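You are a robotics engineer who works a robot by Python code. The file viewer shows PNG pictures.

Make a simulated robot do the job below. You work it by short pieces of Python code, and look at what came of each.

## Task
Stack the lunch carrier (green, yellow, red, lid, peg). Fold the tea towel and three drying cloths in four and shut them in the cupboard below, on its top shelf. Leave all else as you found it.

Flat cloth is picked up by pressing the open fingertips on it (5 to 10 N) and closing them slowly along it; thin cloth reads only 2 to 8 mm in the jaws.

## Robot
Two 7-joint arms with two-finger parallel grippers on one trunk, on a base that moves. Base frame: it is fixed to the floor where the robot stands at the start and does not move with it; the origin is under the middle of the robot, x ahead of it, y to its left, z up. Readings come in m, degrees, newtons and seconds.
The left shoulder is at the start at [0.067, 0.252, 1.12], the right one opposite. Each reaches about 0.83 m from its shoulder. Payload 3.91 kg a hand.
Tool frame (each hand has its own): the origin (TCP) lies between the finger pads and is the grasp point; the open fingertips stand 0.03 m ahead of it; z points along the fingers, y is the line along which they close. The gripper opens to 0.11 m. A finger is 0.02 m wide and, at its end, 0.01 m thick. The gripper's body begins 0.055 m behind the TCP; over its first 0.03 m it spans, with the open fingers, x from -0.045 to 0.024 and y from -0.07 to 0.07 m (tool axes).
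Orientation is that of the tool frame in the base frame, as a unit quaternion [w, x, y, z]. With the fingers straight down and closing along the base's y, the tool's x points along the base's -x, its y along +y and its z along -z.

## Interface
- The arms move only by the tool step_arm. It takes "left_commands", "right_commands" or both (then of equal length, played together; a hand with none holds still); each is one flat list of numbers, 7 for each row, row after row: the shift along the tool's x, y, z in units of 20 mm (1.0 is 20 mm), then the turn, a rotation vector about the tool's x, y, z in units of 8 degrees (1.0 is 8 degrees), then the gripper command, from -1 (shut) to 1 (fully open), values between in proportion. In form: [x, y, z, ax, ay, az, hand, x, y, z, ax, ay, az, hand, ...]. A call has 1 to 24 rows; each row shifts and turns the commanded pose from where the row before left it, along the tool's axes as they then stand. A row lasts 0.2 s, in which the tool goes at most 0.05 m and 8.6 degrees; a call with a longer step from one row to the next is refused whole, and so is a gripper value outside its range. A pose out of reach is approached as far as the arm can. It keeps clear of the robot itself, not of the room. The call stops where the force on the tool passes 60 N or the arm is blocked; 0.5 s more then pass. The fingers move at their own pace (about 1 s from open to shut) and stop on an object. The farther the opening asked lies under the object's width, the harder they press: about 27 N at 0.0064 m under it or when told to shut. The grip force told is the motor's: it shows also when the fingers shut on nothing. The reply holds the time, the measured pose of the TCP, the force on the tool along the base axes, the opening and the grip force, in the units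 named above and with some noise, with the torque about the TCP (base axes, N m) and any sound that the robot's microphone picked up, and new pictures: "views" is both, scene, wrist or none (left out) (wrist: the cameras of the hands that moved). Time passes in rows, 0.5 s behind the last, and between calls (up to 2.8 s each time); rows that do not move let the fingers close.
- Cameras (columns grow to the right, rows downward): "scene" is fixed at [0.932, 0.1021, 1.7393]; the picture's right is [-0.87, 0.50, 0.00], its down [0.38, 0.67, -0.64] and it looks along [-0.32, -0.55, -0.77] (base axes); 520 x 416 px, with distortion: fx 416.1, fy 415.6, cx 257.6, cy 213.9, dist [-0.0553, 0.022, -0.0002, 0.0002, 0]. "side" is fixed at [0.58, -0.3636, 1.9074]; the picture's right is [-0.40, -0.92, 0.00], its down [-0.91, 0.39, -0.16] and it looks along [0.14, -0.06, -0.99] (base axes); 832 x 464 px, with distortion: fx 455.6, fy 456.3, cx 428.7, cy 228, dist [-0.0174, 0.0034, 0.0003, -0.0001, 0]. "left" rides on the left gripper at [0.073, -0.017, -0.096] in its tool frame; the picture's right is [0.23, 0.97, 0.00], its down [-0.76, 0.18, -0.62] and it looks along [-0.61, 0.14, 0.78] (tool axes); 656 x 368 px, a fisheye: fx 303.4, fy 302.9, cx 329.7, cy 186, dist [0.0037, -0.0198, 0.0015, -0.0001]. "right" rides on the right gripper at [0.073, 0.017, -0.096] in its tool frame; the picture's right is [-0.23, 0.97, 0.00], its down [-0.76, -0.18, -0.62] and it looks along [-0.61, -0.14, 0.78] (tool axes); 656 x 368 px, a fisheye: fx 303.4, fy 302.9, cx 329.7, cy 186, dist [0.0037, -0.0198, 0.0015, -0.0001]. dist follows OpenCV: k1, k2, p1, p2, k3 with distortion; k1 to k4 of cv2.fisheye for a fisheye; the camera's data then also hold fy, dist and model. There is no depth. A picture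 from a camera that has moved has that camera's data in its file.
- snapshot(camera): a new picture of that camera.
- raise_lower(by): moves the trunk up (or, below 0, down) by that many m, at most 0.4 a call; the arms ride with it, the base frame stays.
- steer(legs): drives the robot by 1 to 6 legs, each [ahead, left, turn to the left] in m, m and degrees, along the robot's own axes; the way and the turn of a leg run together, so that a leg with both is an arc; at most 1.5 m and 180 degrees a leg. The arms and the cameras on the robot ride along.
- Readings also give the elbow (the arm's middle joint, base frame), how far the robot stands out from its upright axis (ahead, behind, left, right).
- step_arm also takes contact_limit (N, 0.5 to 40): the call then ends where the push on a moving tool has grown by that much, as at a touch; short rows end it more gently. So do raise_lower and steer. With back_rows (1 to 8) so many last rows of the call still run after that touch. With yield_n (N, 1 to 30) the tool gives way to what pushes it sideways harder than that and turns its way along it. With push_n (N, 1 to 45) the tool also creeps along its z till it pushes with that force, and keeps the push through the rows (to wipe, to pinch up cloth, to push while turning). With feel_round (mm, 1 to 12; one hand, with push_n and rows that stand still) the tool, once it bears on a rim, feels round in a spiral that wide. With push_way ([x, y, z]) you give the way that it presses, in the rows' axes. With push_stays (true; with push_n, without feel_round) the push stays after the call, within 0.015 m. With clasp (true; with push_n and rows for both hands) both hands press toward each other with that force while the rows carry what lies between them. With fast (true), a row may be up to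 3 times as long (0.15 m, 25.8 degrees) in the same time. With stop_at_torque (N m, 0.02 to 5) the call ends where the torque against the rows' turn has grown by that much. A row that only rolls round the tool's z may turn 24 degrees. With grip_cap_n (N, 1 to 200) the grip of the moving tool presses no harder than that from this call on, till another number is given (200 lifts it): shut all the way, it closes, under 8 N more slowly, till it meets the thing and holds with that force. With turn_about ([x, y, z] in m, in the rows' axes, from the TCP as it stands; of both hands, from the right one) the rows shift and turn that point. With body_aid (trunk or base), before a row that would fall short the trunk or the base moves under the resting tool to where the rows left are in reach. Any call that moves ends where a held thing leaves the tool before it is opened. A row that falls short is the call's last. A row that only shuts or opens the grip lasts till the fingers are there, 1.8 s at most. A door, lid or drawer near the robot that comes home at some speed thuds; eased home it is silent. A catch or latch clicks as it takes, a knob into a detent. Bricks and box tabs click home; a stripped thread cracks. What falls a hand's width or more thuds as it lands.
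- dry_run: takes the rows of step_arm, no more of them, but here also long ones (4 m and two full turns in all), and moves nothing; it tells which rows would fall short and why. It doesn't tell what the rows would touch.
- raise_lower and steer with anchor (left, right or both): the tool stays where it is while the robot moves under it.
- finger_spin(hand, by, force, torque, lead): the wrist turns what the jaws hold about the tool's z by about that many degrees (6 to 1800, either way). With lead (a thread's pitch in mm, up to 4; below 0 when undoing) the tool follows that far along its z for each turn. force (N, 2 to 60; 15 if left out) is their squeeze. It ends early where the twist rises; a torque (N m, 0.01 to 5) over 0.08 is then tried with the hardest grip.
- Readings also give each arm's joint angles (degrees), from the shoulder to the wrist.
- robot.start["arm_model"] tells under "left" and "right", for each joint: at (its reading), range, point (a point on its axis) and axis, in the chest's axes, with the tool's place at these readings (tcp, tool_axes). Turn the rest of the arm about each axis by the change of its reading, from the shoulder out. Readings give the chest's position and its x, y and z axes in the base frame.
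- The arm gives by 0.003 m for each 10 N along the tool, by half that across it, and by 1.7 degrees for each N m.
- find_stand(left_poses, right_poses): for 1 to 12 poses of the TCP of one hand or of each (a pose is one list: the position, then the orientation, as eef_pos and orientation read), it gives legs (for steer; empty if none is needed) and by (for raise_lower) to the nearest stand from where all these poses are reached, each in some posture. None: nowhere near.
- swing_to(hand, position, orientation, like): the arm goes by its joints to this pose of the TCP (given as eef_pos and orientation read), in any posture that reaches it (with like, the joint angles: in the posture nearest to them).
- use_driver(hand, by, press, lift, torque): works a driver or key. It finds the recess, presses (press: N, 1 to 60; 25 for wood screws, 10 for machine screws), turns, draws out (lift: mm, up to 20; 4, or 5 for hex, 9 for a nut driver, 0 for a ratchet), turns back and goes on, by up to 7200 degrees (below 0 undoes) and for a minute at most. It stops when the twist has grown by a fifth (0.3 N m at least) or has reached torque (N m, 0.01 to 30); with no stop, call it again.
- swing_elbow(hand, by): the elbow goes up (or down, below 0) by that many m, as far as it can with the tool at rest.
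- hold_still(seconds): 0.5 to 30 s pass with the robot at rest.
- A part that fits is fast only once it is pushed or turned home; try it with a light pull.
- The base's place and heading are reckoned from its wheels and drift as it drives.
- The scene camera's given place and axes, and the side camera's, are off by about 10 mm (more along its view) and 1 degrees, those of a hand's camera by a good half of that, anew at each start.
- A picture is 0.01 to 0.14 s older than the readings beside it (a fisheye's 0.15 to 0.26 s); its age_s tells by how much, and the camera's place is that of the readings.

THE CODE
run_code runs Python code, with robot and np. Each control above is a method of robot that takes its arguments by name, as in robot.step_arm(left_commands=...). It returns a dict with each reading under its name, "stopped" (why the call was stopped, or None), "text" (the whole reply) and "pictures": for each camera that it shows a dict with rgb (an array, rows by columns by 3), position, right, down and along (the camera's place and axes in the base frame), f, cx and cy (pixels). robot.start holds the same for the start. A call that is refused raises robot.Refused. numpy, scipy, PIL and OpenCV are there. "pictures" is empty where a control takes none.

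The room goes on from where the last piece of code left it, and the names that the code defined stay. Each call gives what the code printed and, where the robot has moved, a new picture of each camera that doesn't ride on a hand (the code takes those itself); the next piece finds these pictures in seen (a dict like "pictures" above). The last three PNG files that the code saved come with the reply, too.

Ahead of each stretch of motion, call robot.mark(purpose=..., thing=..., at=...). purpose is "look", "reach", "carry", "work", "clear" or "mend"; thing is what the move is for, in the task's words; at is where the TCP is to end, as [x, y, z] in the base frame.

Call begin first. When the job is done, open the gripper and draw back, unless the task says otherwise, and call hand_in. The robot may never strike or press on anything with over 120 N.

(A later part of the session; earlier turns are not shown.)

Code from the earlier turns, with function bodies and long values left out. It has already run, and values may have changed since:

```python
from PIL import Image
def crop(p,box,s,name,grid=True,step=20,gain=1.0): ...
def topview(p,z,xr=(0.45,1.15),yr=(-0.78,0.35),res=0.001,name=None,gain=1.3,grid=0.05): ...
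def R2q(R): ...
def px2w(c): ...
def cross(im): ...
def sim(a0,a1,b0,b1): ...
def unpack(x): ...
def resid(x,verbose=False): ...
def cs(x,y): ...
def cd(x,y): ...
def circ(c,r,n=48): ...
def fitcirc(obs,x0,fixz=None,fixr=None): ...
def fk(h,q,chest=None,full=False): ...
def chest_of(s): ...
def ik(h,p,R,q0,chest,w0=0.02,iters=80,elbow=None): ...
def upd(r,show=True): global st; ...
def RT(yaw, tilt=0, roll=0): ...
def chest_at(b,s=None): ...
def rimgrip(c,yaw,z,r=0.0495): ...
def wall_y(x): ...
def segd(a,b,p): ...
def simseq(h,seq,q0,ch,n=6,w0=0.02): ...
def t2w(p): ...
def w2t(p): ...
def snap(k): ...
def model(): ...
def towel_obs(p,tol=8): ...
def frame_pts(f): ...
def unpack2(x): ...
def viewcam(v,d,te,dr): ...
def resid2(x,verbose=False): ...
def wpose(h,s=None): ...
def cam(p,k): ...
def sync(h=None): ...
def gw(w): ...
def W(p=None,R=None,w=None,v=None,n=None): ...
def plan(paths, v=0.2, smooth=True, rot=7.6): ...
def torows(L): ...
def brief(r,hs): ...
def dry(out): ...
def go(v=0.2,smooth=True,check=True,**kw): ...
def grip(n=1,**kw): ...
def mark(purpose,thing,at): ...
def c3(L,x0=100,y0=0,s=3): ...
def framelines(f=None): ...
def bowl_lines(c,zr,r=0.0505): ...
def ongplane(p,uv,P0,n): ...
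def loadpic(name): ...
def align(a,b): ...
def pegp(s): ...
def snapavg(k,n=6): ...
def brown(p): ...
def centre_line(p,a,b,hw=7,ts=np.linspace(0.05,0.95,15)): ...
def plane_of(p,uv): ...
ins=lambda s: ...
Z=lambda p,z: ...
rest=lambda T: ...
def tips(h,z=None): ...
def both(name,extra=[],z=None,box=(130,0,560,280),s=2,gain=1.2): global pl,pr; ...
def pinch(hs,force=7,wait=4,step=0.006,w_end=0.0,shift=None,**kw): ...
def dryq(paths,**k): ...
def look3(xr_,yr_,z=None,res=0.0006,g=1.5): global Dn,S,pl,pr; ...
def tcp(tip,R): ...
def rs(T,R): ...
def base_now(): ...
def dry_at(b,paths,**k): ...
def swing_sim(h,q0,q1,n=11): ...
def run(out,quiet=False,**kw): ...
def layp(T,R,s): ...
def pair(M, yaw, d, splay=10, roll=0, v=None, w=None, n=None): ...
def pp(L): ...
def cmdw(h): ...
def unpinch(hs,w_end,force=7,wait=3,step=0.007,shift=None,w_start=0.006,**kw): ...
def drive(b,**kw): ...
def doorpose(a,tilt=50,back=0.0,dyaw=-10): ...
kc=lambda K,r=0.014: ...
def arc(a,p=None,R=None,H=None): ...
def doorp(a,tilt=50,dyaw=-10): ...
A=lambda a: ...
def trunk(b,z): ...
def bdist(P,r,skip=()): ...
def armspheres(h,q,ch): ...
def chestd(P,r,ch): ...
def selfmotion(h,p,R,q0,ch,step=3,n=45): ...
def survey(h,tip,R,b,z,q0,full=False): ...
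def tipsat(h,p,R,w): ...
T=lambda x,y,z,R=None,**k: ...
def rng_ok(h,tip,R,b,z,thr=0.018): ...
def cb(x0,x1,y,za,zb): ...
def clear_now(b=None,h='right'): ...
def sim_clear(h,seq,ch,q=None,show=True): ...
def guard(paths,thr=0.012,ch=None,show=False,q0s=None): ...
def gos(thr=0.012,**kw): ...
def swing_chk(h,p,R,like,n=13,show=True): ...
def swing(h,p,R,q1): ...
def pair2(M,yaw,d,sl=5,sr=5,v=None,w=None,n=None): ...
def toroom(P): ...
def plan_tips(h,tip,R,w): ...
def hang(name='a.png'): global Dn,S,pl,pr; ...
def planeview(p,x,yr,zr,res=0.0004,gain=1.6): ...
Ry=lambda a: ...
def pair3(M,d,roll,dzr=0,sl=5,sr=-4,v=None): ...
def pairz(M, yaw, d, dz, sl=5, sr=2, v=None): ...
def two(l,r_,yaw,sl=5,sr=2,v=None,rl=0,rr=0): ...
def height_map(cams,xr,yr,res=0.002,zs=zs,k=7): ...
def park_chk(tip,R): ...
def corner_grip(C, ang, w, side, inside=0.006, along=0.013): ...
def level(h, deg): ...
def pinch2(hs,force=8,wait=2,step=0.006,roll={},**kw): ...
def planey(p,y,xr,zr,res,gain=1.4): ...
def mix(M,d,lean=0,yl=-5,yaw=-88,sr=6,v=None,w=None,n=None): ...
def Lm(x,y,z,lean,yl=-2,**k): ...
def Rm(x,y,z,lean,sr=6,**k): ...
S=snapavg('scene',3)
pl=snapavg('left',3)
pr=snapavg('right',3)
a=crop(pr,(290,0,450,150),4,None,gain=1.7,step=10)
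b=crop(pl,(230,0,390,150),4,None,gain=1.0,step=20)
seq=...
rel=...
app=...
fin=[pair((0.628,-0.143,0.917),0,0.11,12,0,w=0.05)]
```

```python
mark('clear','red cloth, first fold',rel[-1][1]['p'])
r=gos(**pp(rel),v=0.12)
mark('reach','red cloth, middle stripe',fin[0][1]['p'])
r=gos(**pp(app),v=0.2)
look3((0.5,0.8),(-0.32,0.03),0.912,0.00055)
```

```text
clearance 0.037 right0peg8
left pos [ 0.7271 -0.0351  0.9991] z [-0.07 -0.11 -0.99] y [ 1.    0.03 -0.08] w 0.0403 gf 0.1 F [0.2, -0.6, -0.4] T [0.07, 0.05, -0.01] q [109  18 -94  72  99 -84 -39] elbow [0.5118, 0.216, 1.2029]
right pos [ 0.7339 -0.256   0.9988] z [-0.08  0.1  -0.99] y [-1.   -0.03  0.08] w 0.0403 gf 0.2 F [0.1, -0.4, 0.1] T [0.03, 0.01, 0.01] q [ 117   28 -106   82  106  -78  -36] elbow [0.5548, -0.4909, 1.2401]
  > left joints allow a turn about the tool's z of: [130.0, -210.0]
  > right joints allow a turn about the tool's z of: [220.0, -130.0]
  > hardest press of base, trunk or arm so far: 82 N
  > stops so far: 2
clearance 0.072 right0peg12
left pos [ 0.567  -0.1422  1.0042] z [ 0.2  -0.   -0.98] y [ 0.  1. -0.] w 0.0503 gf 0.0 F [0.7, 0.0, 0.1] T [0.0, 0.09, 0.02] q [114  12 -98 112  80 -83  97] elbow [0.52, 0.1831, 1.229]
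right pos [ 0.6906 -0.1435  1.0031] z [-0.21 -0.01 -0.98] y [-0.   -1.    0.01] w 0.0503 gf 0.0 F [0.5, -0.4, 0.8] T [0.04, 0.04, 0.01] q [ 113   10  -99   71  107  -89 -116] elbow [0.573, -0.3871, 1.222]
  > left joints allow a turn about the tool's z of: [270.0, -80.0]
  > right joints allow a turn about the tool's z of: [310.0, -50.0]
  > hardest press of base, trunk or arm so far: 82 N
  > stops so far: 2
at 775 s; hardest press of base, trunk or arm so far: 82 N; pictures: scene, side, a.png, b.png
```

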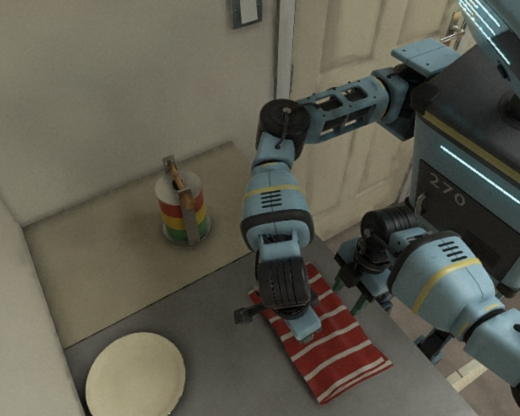

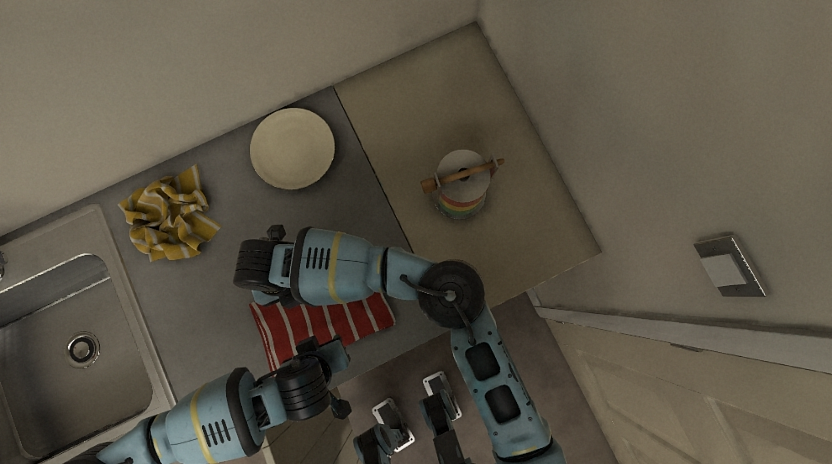

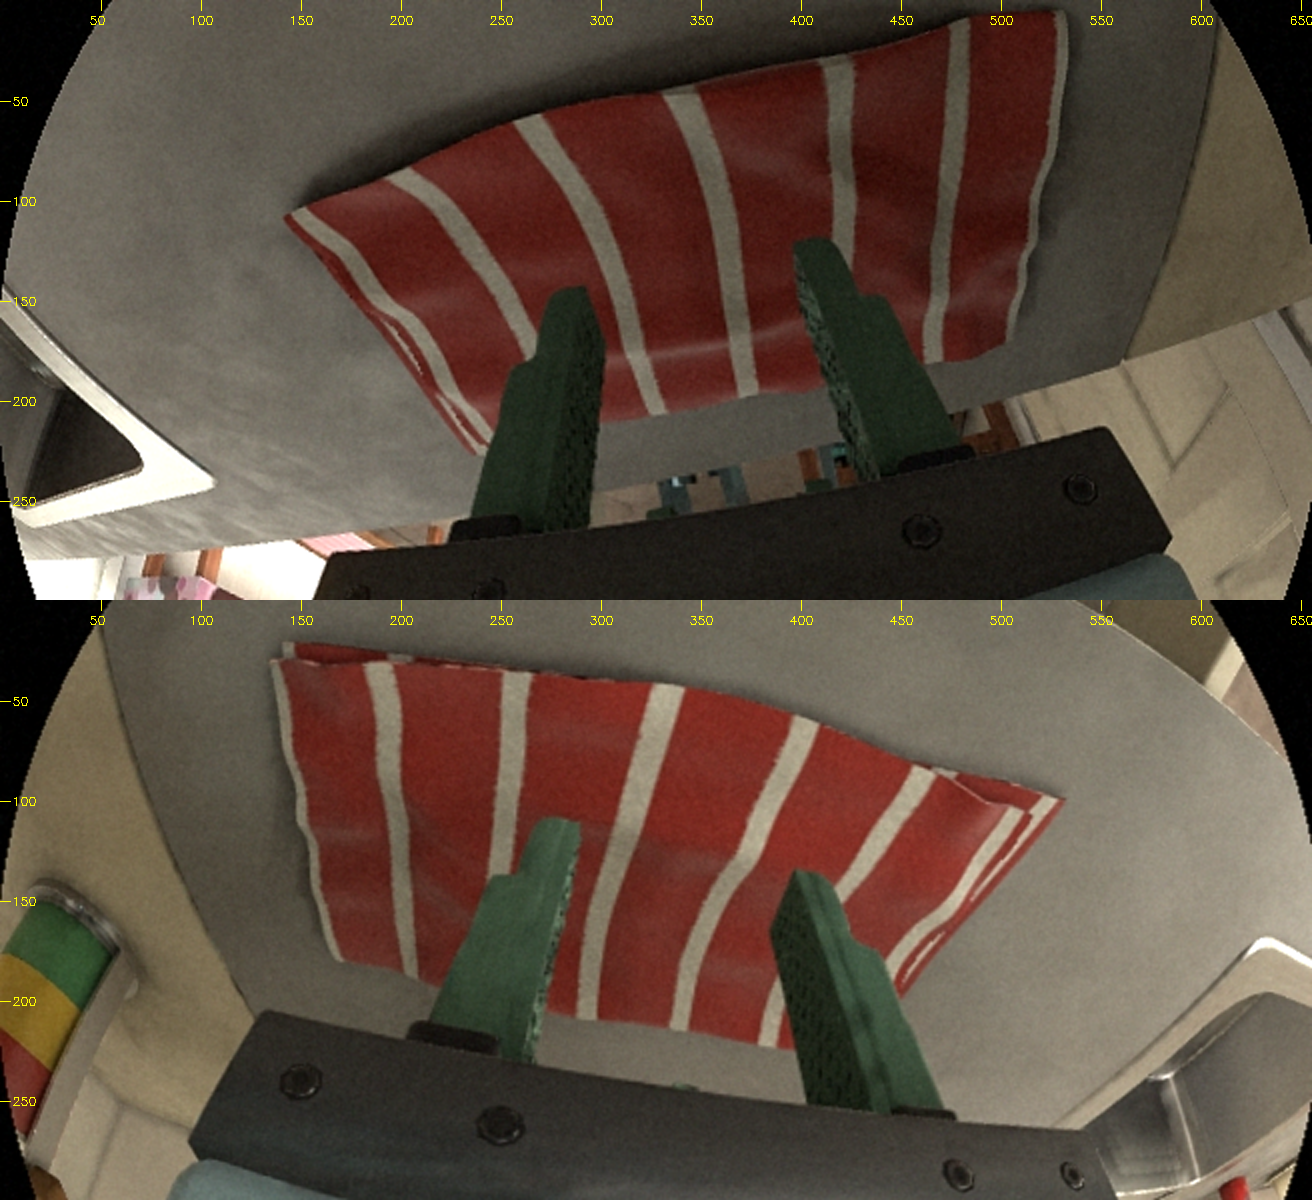

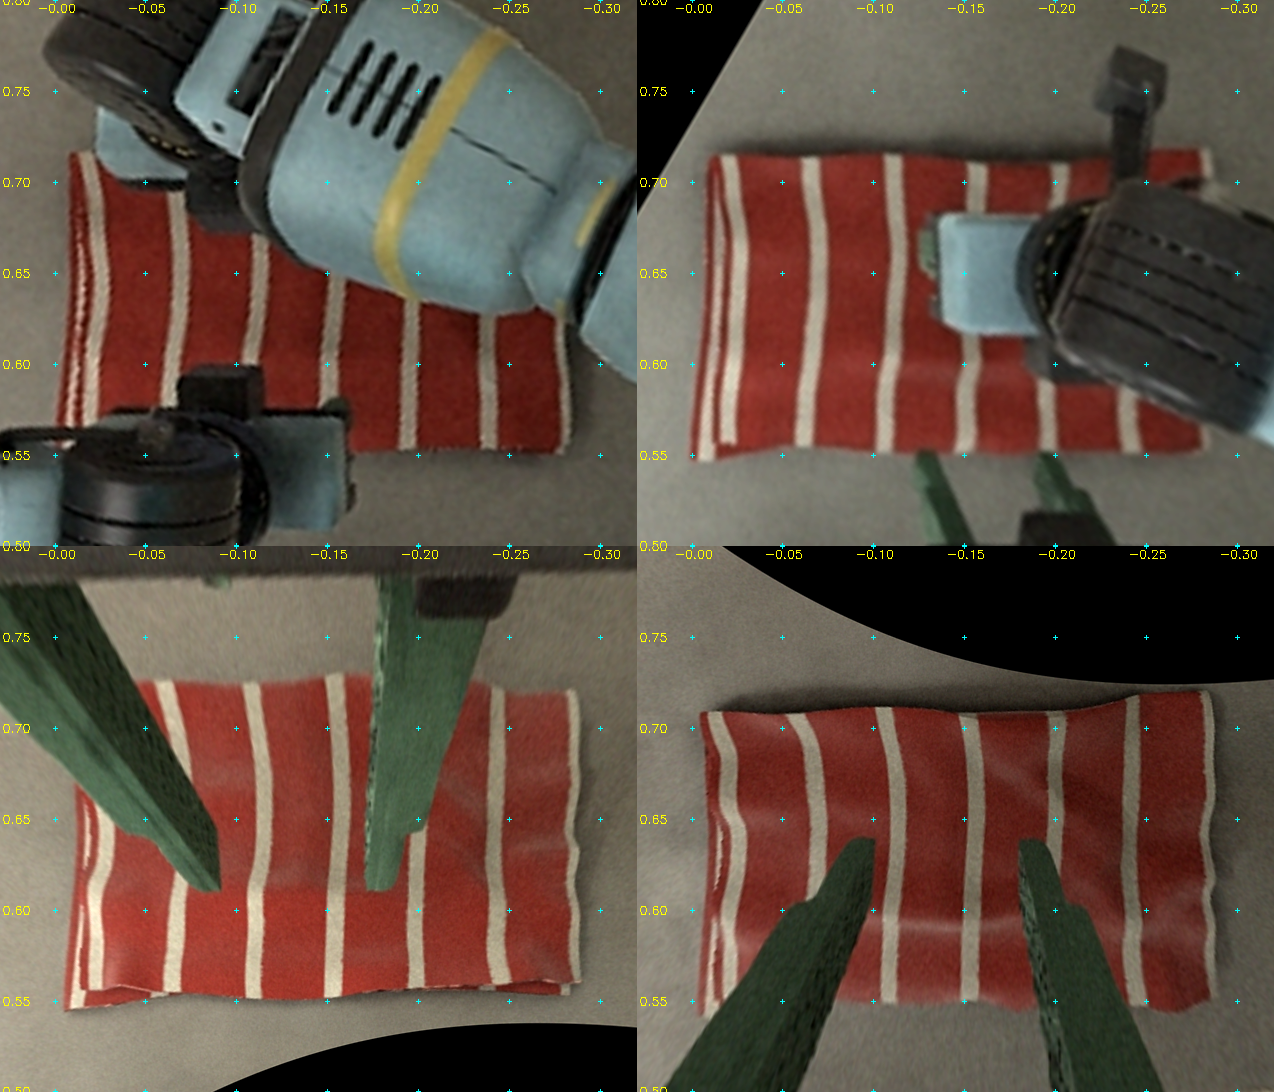

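```python
a,b=pair((0.633,-0.147,0.917),0,0.11,12,0,w=0.052,v=0.06); b['p']=b['p']+np.array([0,0,0.004])
r=gos(**pp([pair((0.633,-0.147,0.94),0,0.11,12,0,w=0.052),(a,b)]),v=0.12)
r=pinch2(['left','right'],8,wait=4,step=0.0066)
pl=snapavg('left',2); pr=snapavg('right',2)
c1=np.hstack([crop(pr,(150,0,550,240),2,None,gain=1.5,step=50),crop(pl,(150,0,550,240),2,None,gain=1.1,step=50)])
mark('work','red cloth, second fold',pair((0.66,-0.15,0.935),-88,0.11,12)[1]['p'])
r=gos(**pp([pair((0.633,-0.147,0.95),0,0.11,12,v=0.07),pair((0.63,-0.147,1.065),-5,0.111,12,v=0.14)]))
pl=snapavg('left',2); pr=snapavg('right',2)
c2=np.hstack([crop(pr,(150,0,550,240),2,None,gain=1.5,step=50),crop(pl,(150,0,550,240),2,None,gain=1.1,step=50)])
Image.fromarray(np.vstack([c1,c2])).save('a.png')
```

```text
clearance 0.081 left1counter14
left pos [ 0.5728 -0.1461  0.9464] z [ 0.2  -0.01 -0.98] y [ 0.    1.   -0.01] w 0.0532 gf 0.1 F [0.9, -0.2, 0.2] T [0.01, 0.13, 0.03] q [ 109   10 -103  109   73  -79   97] elbow [0.5218, 0.1748, 1.198]
right pos [ 0.6941 -0.1483  0.9494] z [-0.21 -0.01 -0.98] y [-0.   -1.    0.01] w 0.0503 gf 0.0 F [0.5, -0.2, 1.1] T [0.02, 0.04, 0.01] q [ 107   10 -100   69  104  -85 -117] elbow [0.5729, -0.386, 1.192]
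  > left joints allow a turn about the tool's z of: [270.0, -90.0]
  > right joints allow a turn about the tool's z of: [310.0, -50.0]
  > hardest press of base, trunk or arm so far: 82 N
  > stops so far: 2
left pos [ 0.5741 -0.1466  0.9433] z [ 0.21 -0.   -0.98] y [-0.  1. -0.] w 0.0105 gf 26.6 F [1.5, -0.8, 7.9] T [-0.06, 0.1, 0.03] q [ 108   10 -103  109   73  -79   97] elbow [0.522, 0.1739, 1.1938]
right pos [ 0.692  -0.1479  0.9453] z [-0.21  0.   -0.98] y [-0. -1.  0.] w 0.009 gf 12.5 F [0.5, 0.8, 8.5] T [0.04, 0.03, 0.01] q [ 107   10 -100   70  103  -85 -117] elbow [0.573, -0.388, 1.188]
  > left_mean force: [0.87, -0.39, 7.98]
  > right_mean force: [0.4, -0.15, 8.0]
  > left joints allow a turn about the tool's z of: [270.0, -100.0]
  > right joints allow a turn about the tool's z of: [300.0, -50.0]
  > hardest press of base, trunk or arm so far: 82 N
  > stops so far: 2
clearance 0.094 left0counter13
left pos [ 0.5693 -0.1412  1.0946] z [ 0.21 -0.02 -0.98] y [0.09 1.   0.  ] w 0.0104 gf 27.2 F [4.3, -0.4, 0.1] T [0.02, 0.05, 0.02] q [121  13 -89 111  90 -89  88] elbow [0.511, 0.1889, 1.2779]
right pos [ 0.6921 -0.1522  1.0957] z [-0.21  0.02 -0.98] y [-0.09 -1.    0.  ] w 0.0031 gf 27.1 F [-2.8, 0.2, 0.4] T [0.01, 0.14, 0.02] q [ 119   12  -93   70  111  -97 -110] elbow [0.5679, -0.396, 1.2642]
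  > left joints allow a turn about the tool's z of: [260.0, -80.0]
  > right joints allow a turn about the tool's z of: [300.0, -60.0]
  > hardest press of base, trunk or arm so far: 82 N
  > stops so far: 2
at 793 s; hardest press of base, trunk or arm so far: 82 N; pictures: scene, side, a.png
```

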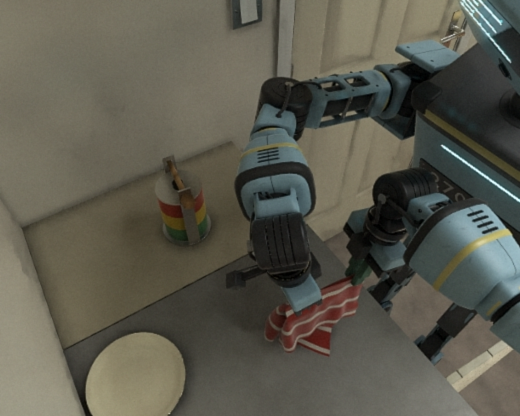

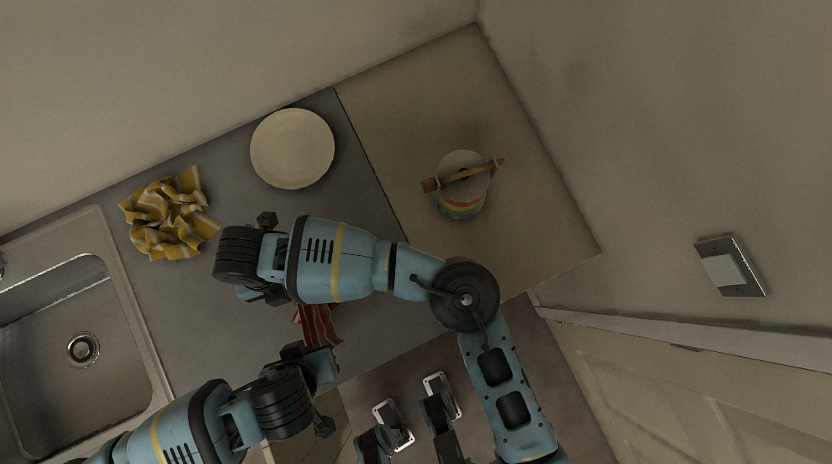

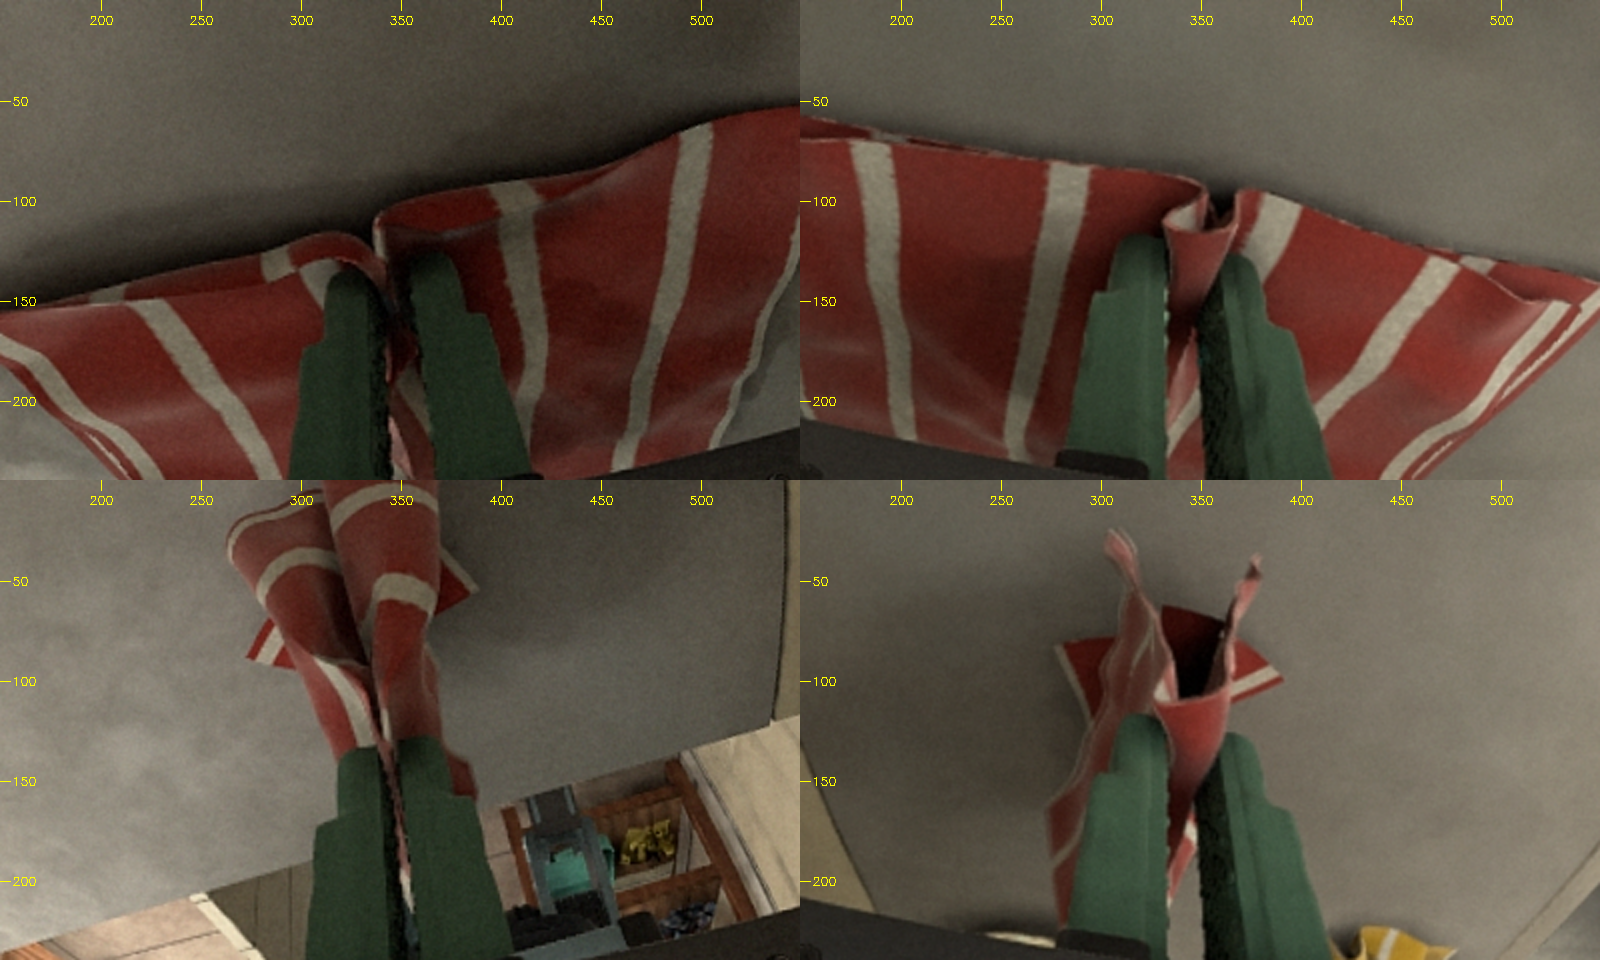

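```python
pl=snapavg('left',4); pr=snapavg('right',4); S=snapavg('scene',6); Dn=snapavg('side',4)
a=crop(S,(250,260,380,370),6,None,gain=1.8); b=crop(pl,(260,10,410,175),4,None,gain=1.1)
h=min(a.shape[0],b.shape[0]); Image.fromarray(np.hstack([a[:h],b[:h]])).save('a.png')
Image.fromarray(np.hstack([topview(p_,0.911,(0.5,0.8),(-0.28,-0.02),0.0005,None,gain=g) for p_,g in ((S,1.6),(pl,1.1),(pr,1.5))])).save('b.png')
```

```text
at 793 s; hardest press of base, trunk or arm so far: 82 N; pictures: a.png, b.png
```

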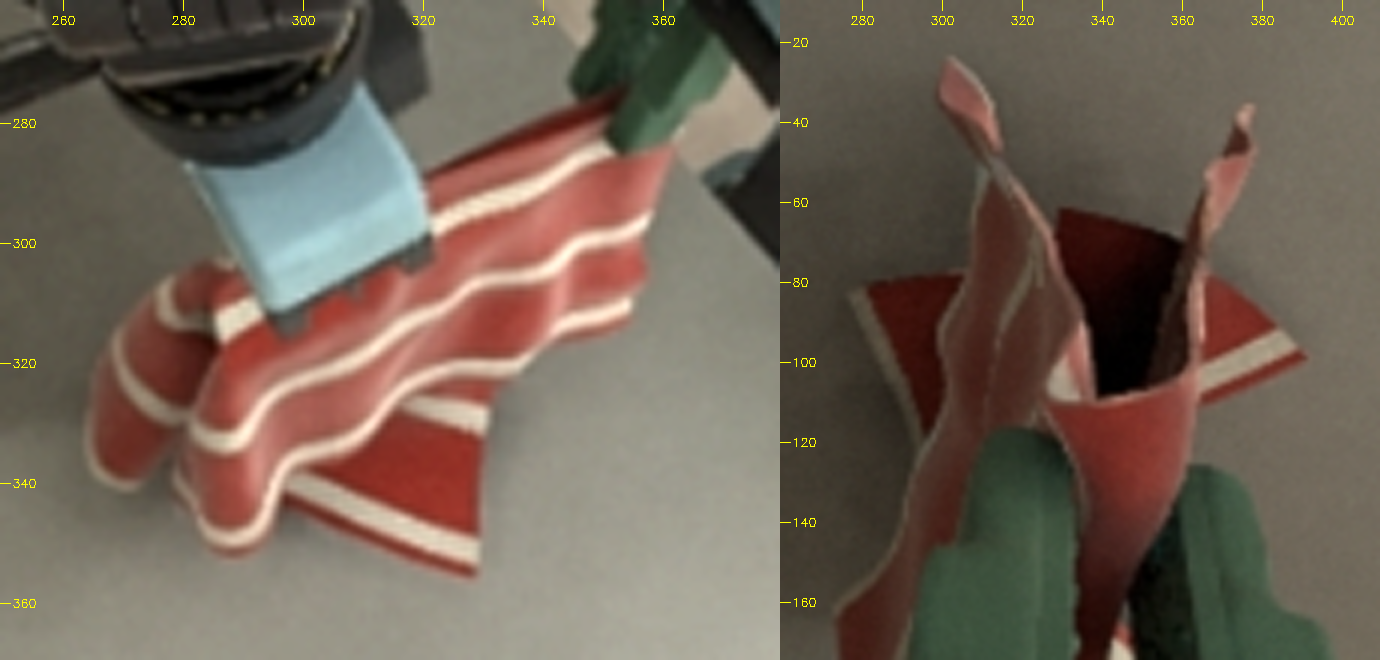

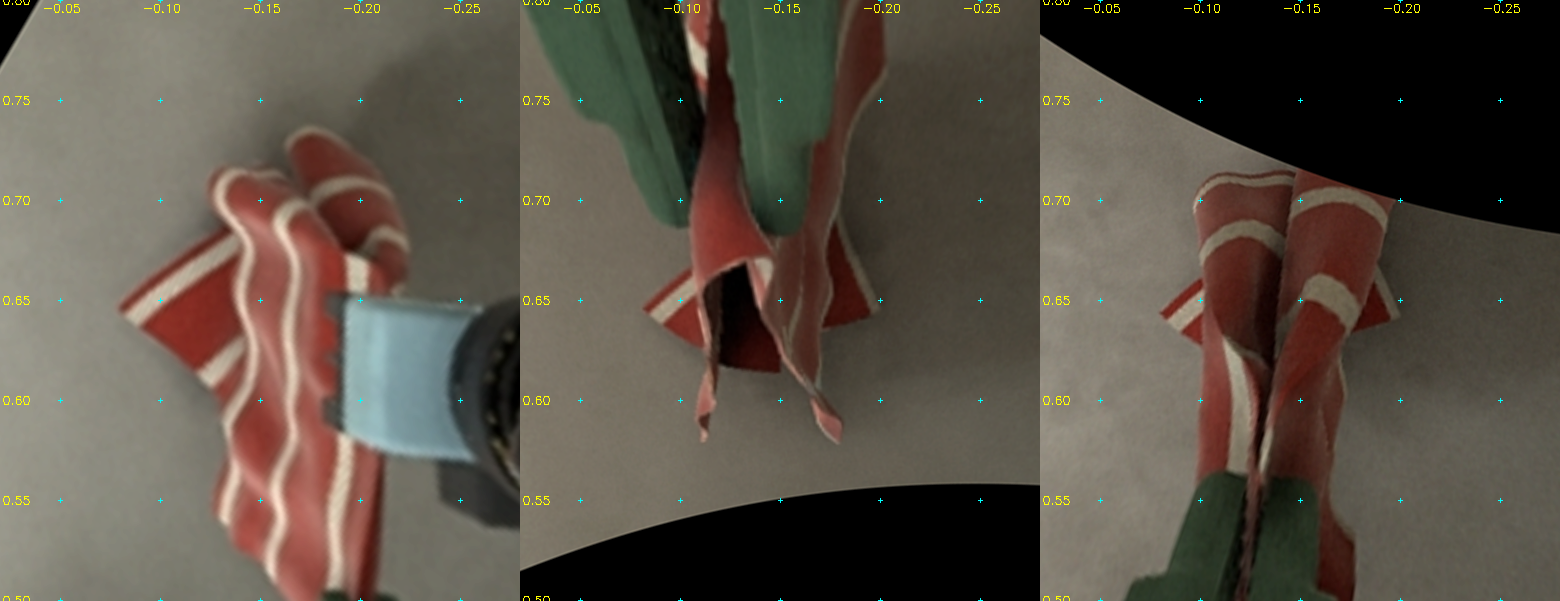

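```python
def droop(P,ang,d=0.107,yaw=-5,extra=12,depth=0.0,w=None,v=None,n=None,along=0.0):
    e=np.array([np.cos(np.radians(yaw)),np.sin(np.radians(yaw)),0]); a=np.radians(ang)
    u=-e*np.cos(a)-np.array([0,0,1.])*np.sin(a); R=RT(yaw,ang+extra)
    return T(*(np.array(P)+(d+along)*u+depth*R[:,2]),R,w=w,v=v,n=n)
PR=np.array([0.755,-0.152,1.15]); RRg=RT(175,6)
Lp=[droop((0.71,-0.152,1.115),15,0.109),droop(PR,32,0.108),droop(PR,48,0.106,extra=8)]
Rp=[T(0.71,-0.152,1.115,RT(175,10)),T(*PR,RRg),T(*PR,RRg)]
print(guard({'left':Lp,'right':Rp},None,show=True)); print(dryq({'left':Lp,'right':Rp}))
mark('mend','red cloth, slipped inner layer',Lp[-1]['p'])
r=gos(left=Lp,right=Rp,v=0.12)
pl=snapavg('left',3); pr=snapavg('right',2); S=snapavg('scene',4)
Image.fromarray(np.hstack([crop(pr,(200,0,500,240),2,None,gain=1.5,step=50),crop(pl,(200,0,500,240),2,None,gain=1.1,step=50)])).save('a.png')
Image.fromarray(crop(S,(200,230,380,400),5,None,gain=1.8)).save('b.png')
```

```text
left 0 [ 0.592 -0.142  1.114] min 0.233 counter12 [125  11 -91 113  78 -87  93] elbow [0.51 0.17 1.3 ] err 0.000
   left 1 [ 0.643 -0.142  1.114] min 0.198 counter12 [125  11 -97 113  59 -83  97] elbow [0.51 0.17 1.3 ] err 0.000
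   left 2 [ 0.66  -0.144  1.088] min 0.145 counter12 [ 123    9 -105  115   41  -83  106] elbow [0.51 0.17 1.28] err 0.000
   right 0 [ 0.715 -0.152  1.145] min 0.153 carrier4 [ 123   12  -92   64  111 -102 -115] elbow [ 0.56 -0.4   1.29] err 0.000
   right 1 [ 0.758 -0.152  1.18 ] min 0.177 carrier4 [ 126    5  -92   48  108 -104 -125] elbow [ 0.56 -0.36  1.3 ] err 0.000
   right 2 [ 0.758 -0.152  1.18 ] min 0.192 carrier4 [ 126    5  -92   48  108 -104 -125] elbow [ 0.56 -0.36  1.3 ] err 0.000
(np.float64(0.1445996024639127), 'left2counter12')
every row is in reach
clearance 0.145 left2counter12
left pos [ 0.6605 -0.1433  1.0887] z [ 0.82 -0.08 -0.56] y [ 0.09  1.   -0.  ] w 0.0102 gf 27.1 F [2.8, 0.7, 4.4] T [-0.06, 0.17, -0.07] q [ 122   13 -104  118   40  -84  105] elbow [0.5121, 0.188, 1.274]
right pos [ 0.7602 -0.1512  1.1788] z [-0.11 -0.   -0.99] y [-0.09 -1.    0.01] w 0.0031 gf 27.3 F [-2.0, -0.2, -2.9] T [0.05, 0.0, 0.01] q [ 126    0  -93   42  109 -105 -127] elbow [0.5532, -0.331, 1.3041]
  > left joints allow a turn about the tool's z of: [160.0, -140.0]
  > right joints allow a turn about the tool's z of: [310.0, -40.0]
  > hardest press of base, trunk or arm so far: 82 N
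  > stops so far: 2
at 796 s; hardest press of base, trunk or arm so far: 82 N; pictures: scene, side, a.png, b.png
```

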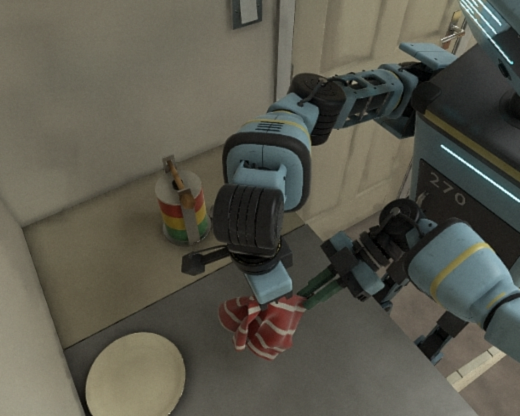

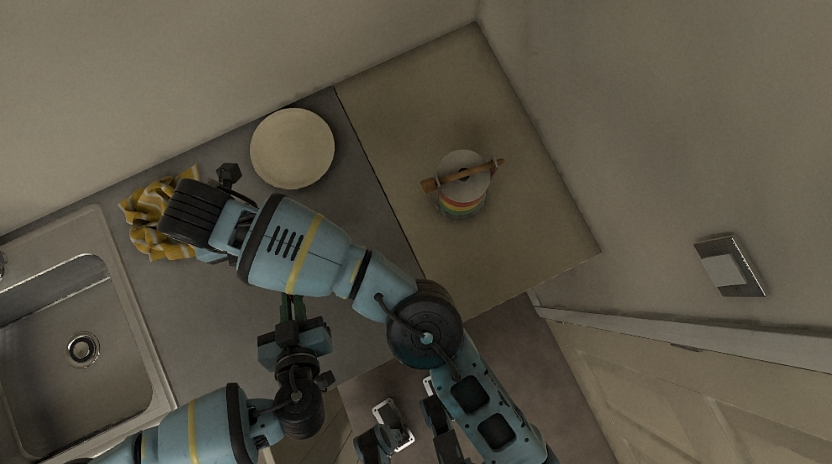

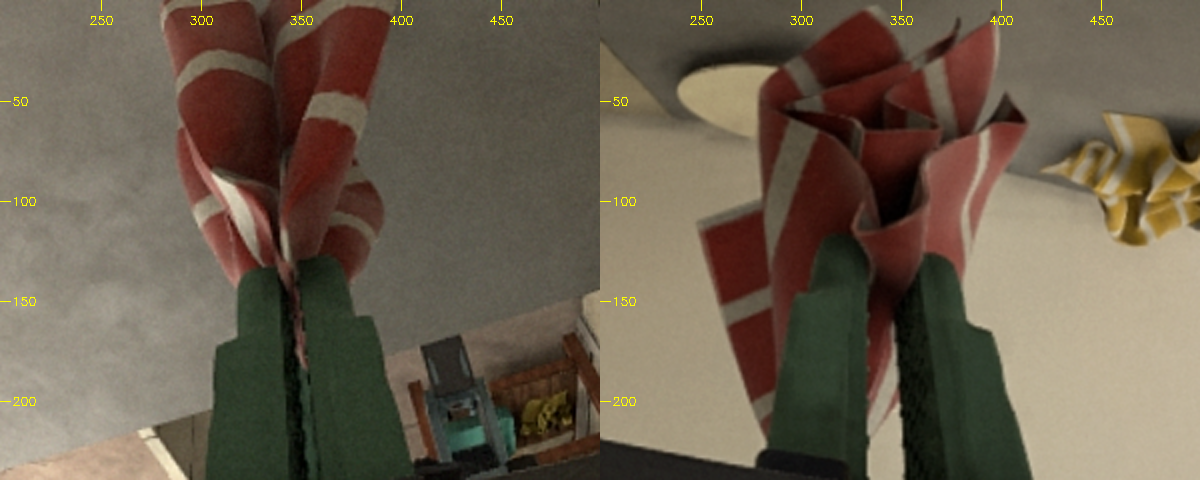

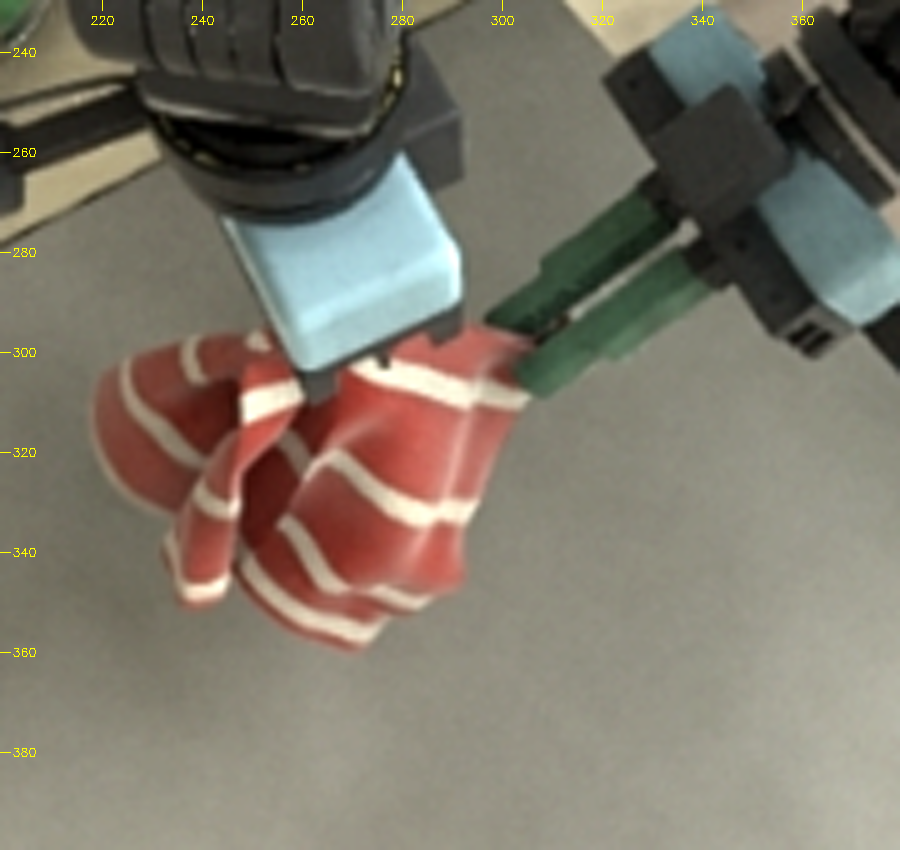

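```python
seq=[(droop((0.70,-0.152,1.135),22,0.108),T(0.70,-0.152,1.135,RT(175,9))),pair((0.565,-0.147,1.10),-2,0.109,12,v=0.14),pair((0.565,-0.147,1.06),0,0.109,12,v=0.1),pair((0.60,-0.147,1.015),0,0.109,12,v=0.08),pair((0.635,-0.147,0.965),0,0.109,12,v=0.08),pair((0.645,-0.147,0.93),0,0.109,12,v=0.06)]
mark('mend','red cloth, back to the half-folded strip',seq[-1][1]['p'])
print(dryq(pp(seq)))
r=gos(**pp(seq),v=0.14)
look3((0.5,0.8),(-0.32,0.03),0.912,0.00055)
```

```text
every row is in reach
clearance 0.091 right5carrier4
left pos [ 0.5837 -0.1468  0.9586] z [ 0.2  -0.   -0.98] y [ 0.  1. -0.] w 0.0102 gf 26.6 F [1.4, 0.3, 0.5] T [-0.03, 0.13, 0.03] q [ 109   10 -101  107   75  -80   94] elbow [0.5219, 0.1741, 1.2019]
right pos [ 0.7069 -0.1478  0.96  ] z [-0.21 -0.   -0.98] y [-0. -1.  0.] w 0.0031 gf 27.0 F [-0.3, -0.1, 1.7] T [0.03, 0.05, -0.01] q [ 107    9  -99   65  103  -87 -120] elbow [0.5729, -0.3791, 1.1931]
  > left joints allow a turn about the tool's z of: [270.0, -80.0]
  > right joints allow a turn about the tool's z of: [310.0, -50.0]
  > hardest press of base, trunk or arm so far: 82 N
  > stops so far: 2
at 801 s; hardest press of base, trunk or arm so far: 82 N; pictures: scene, side, a.png, b.png
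```

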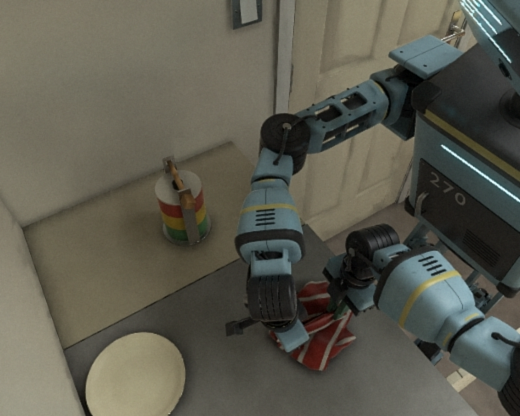

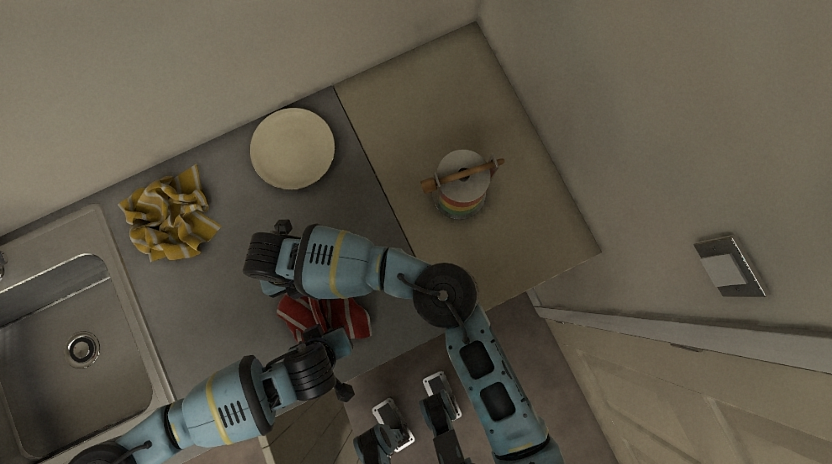

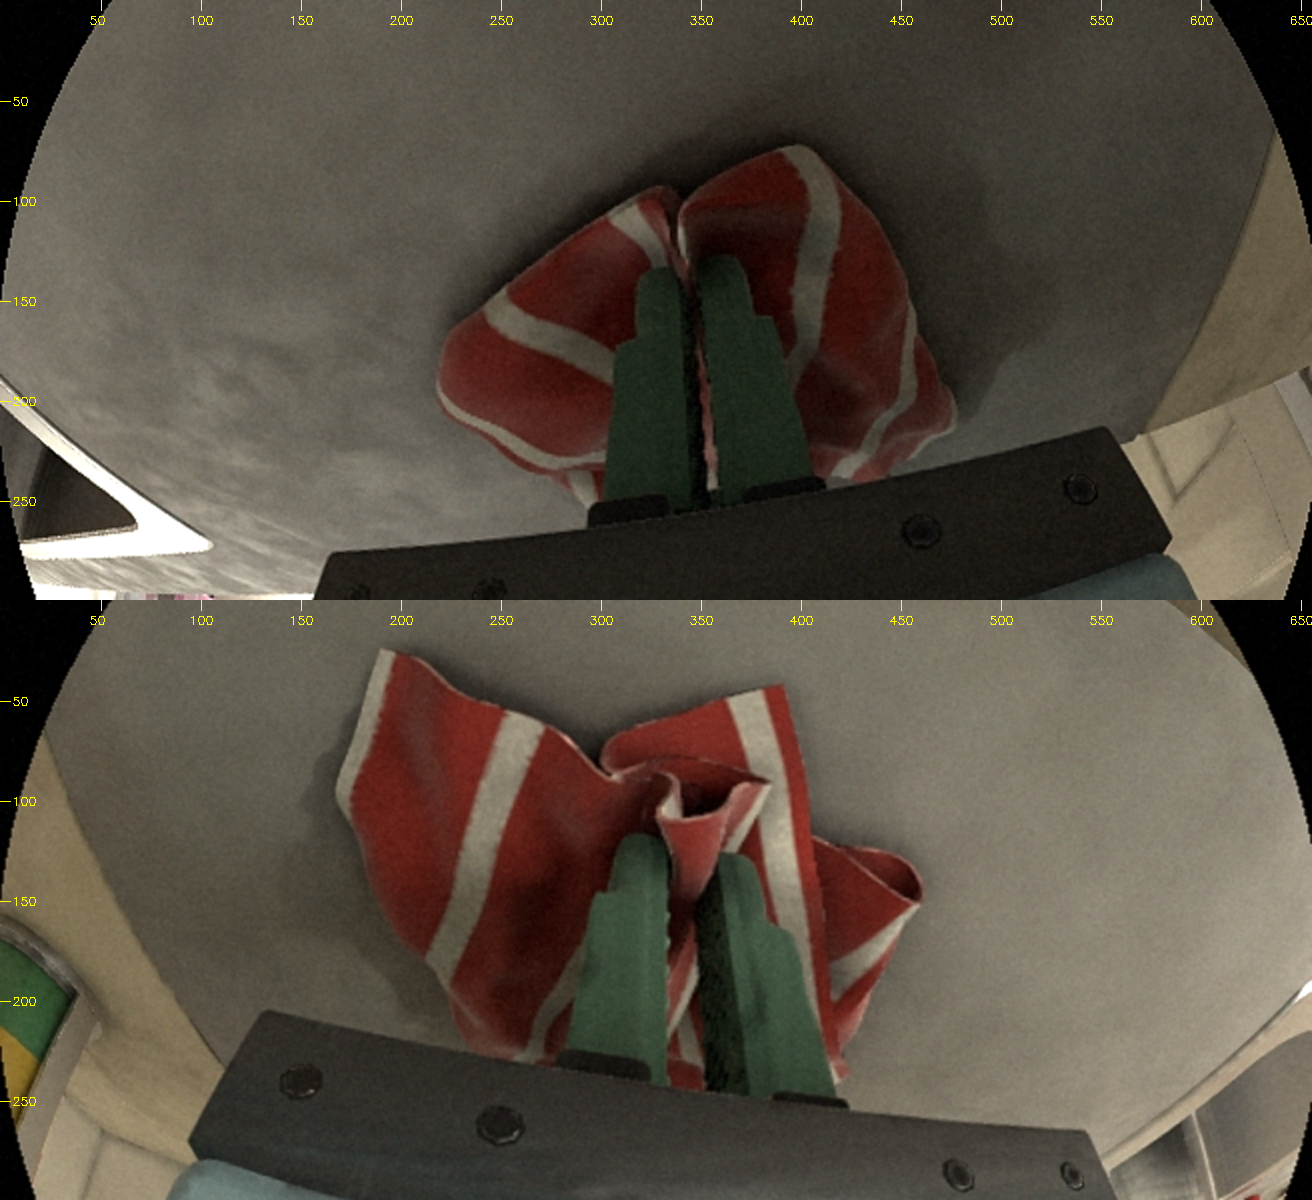

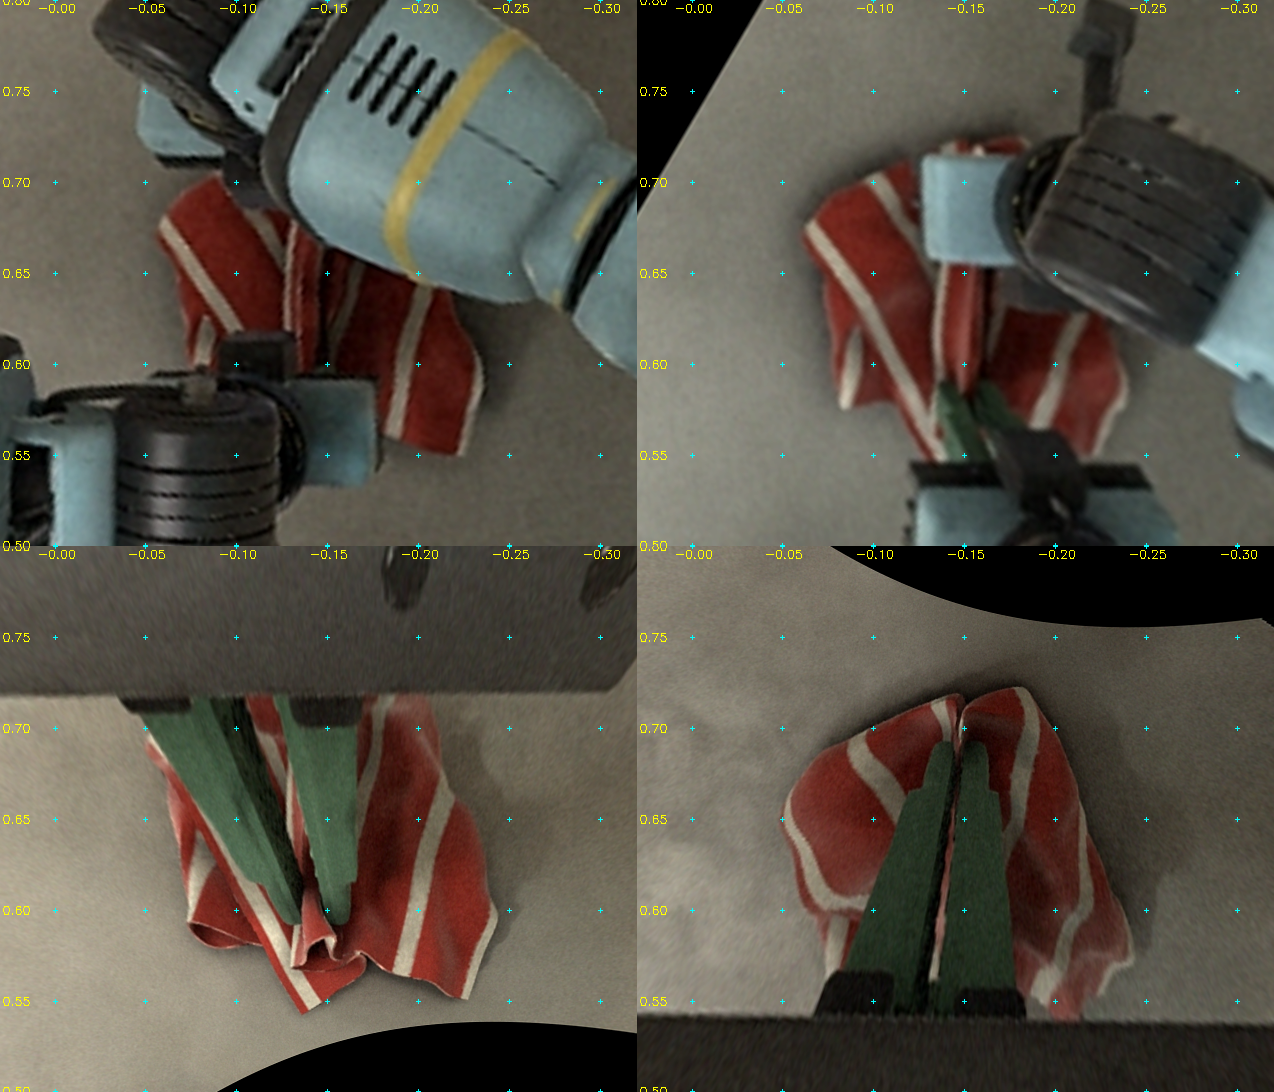

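```python
RLn=RT(0,12); RRn=RT(180,12)
Lp=[T(0.592,-0.172,0.932,RLn,v=0.05),T(0.592,-0.175,0.926,RLn,w=0.03,n=4),T(0.59,-0.17,0.97,RLn,w=0.04,v=0.12),T(0.565,-0.09,1.0,RT(-5,12),w=0.04)]
Rp=[T(0.70,-0.149,0.93,RRn,w=0.028,n=3),T(0.702,-0.15,0.965,RRn,w=0.034),T(0.70,-0.19,1.01,RT(165,8),w=0.04),T(0.64,-0.27,1.01,RT(150,6),w=0.04)]
mark('clear','red cloth',Lp[-1]['p'])
print(dryq({'left':Lp,'right':Rp}))
r=gos(left=Lp,right=Rp,v=0.15)
look3((0.49,0.77),(-0.30,-0.0),0.912,0.0005)
```

```text
every row is in reach
clearance 0.075 right3peg12
left pos [ 0.559  -0.0893  1.0283] z [ 0.2  -0.02 -0.98] y [ 0.09  1.   -0.  ] w 0.04 gf 0.0 F [0.2, 0.2, 0.0] T [-0.03, 0.02, 0.01] q [116  22 -96 121  82 -84  89] elbow [0.501, 0.2411, 1.242]
right pos [ 0.6445 -0.2711  1.0413] z [-0.09  0.04 -0.99] y [-0.5  -0.87  0.01] w 0.0407 gf 0.1 F [0.1, -0.2, 0.1] T [0.02, 0.03, 0.02] q [119  37 -99 104 103 -85 -79] elbow [0.5328, -0.5402, 1.251]
  > left joints allow a turn about the tool's z of: [260.0, -80.0]
  > right joints allow a turn about the tool's z of: [270.0, -90.0]
  > hardest press of base, trunk or arm so far: 82 N
  > stops so far: 2
at 805 s; hardest press of base, trunk or arm so far: 82 N; pictures: scene, side, a.png, b.png
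```

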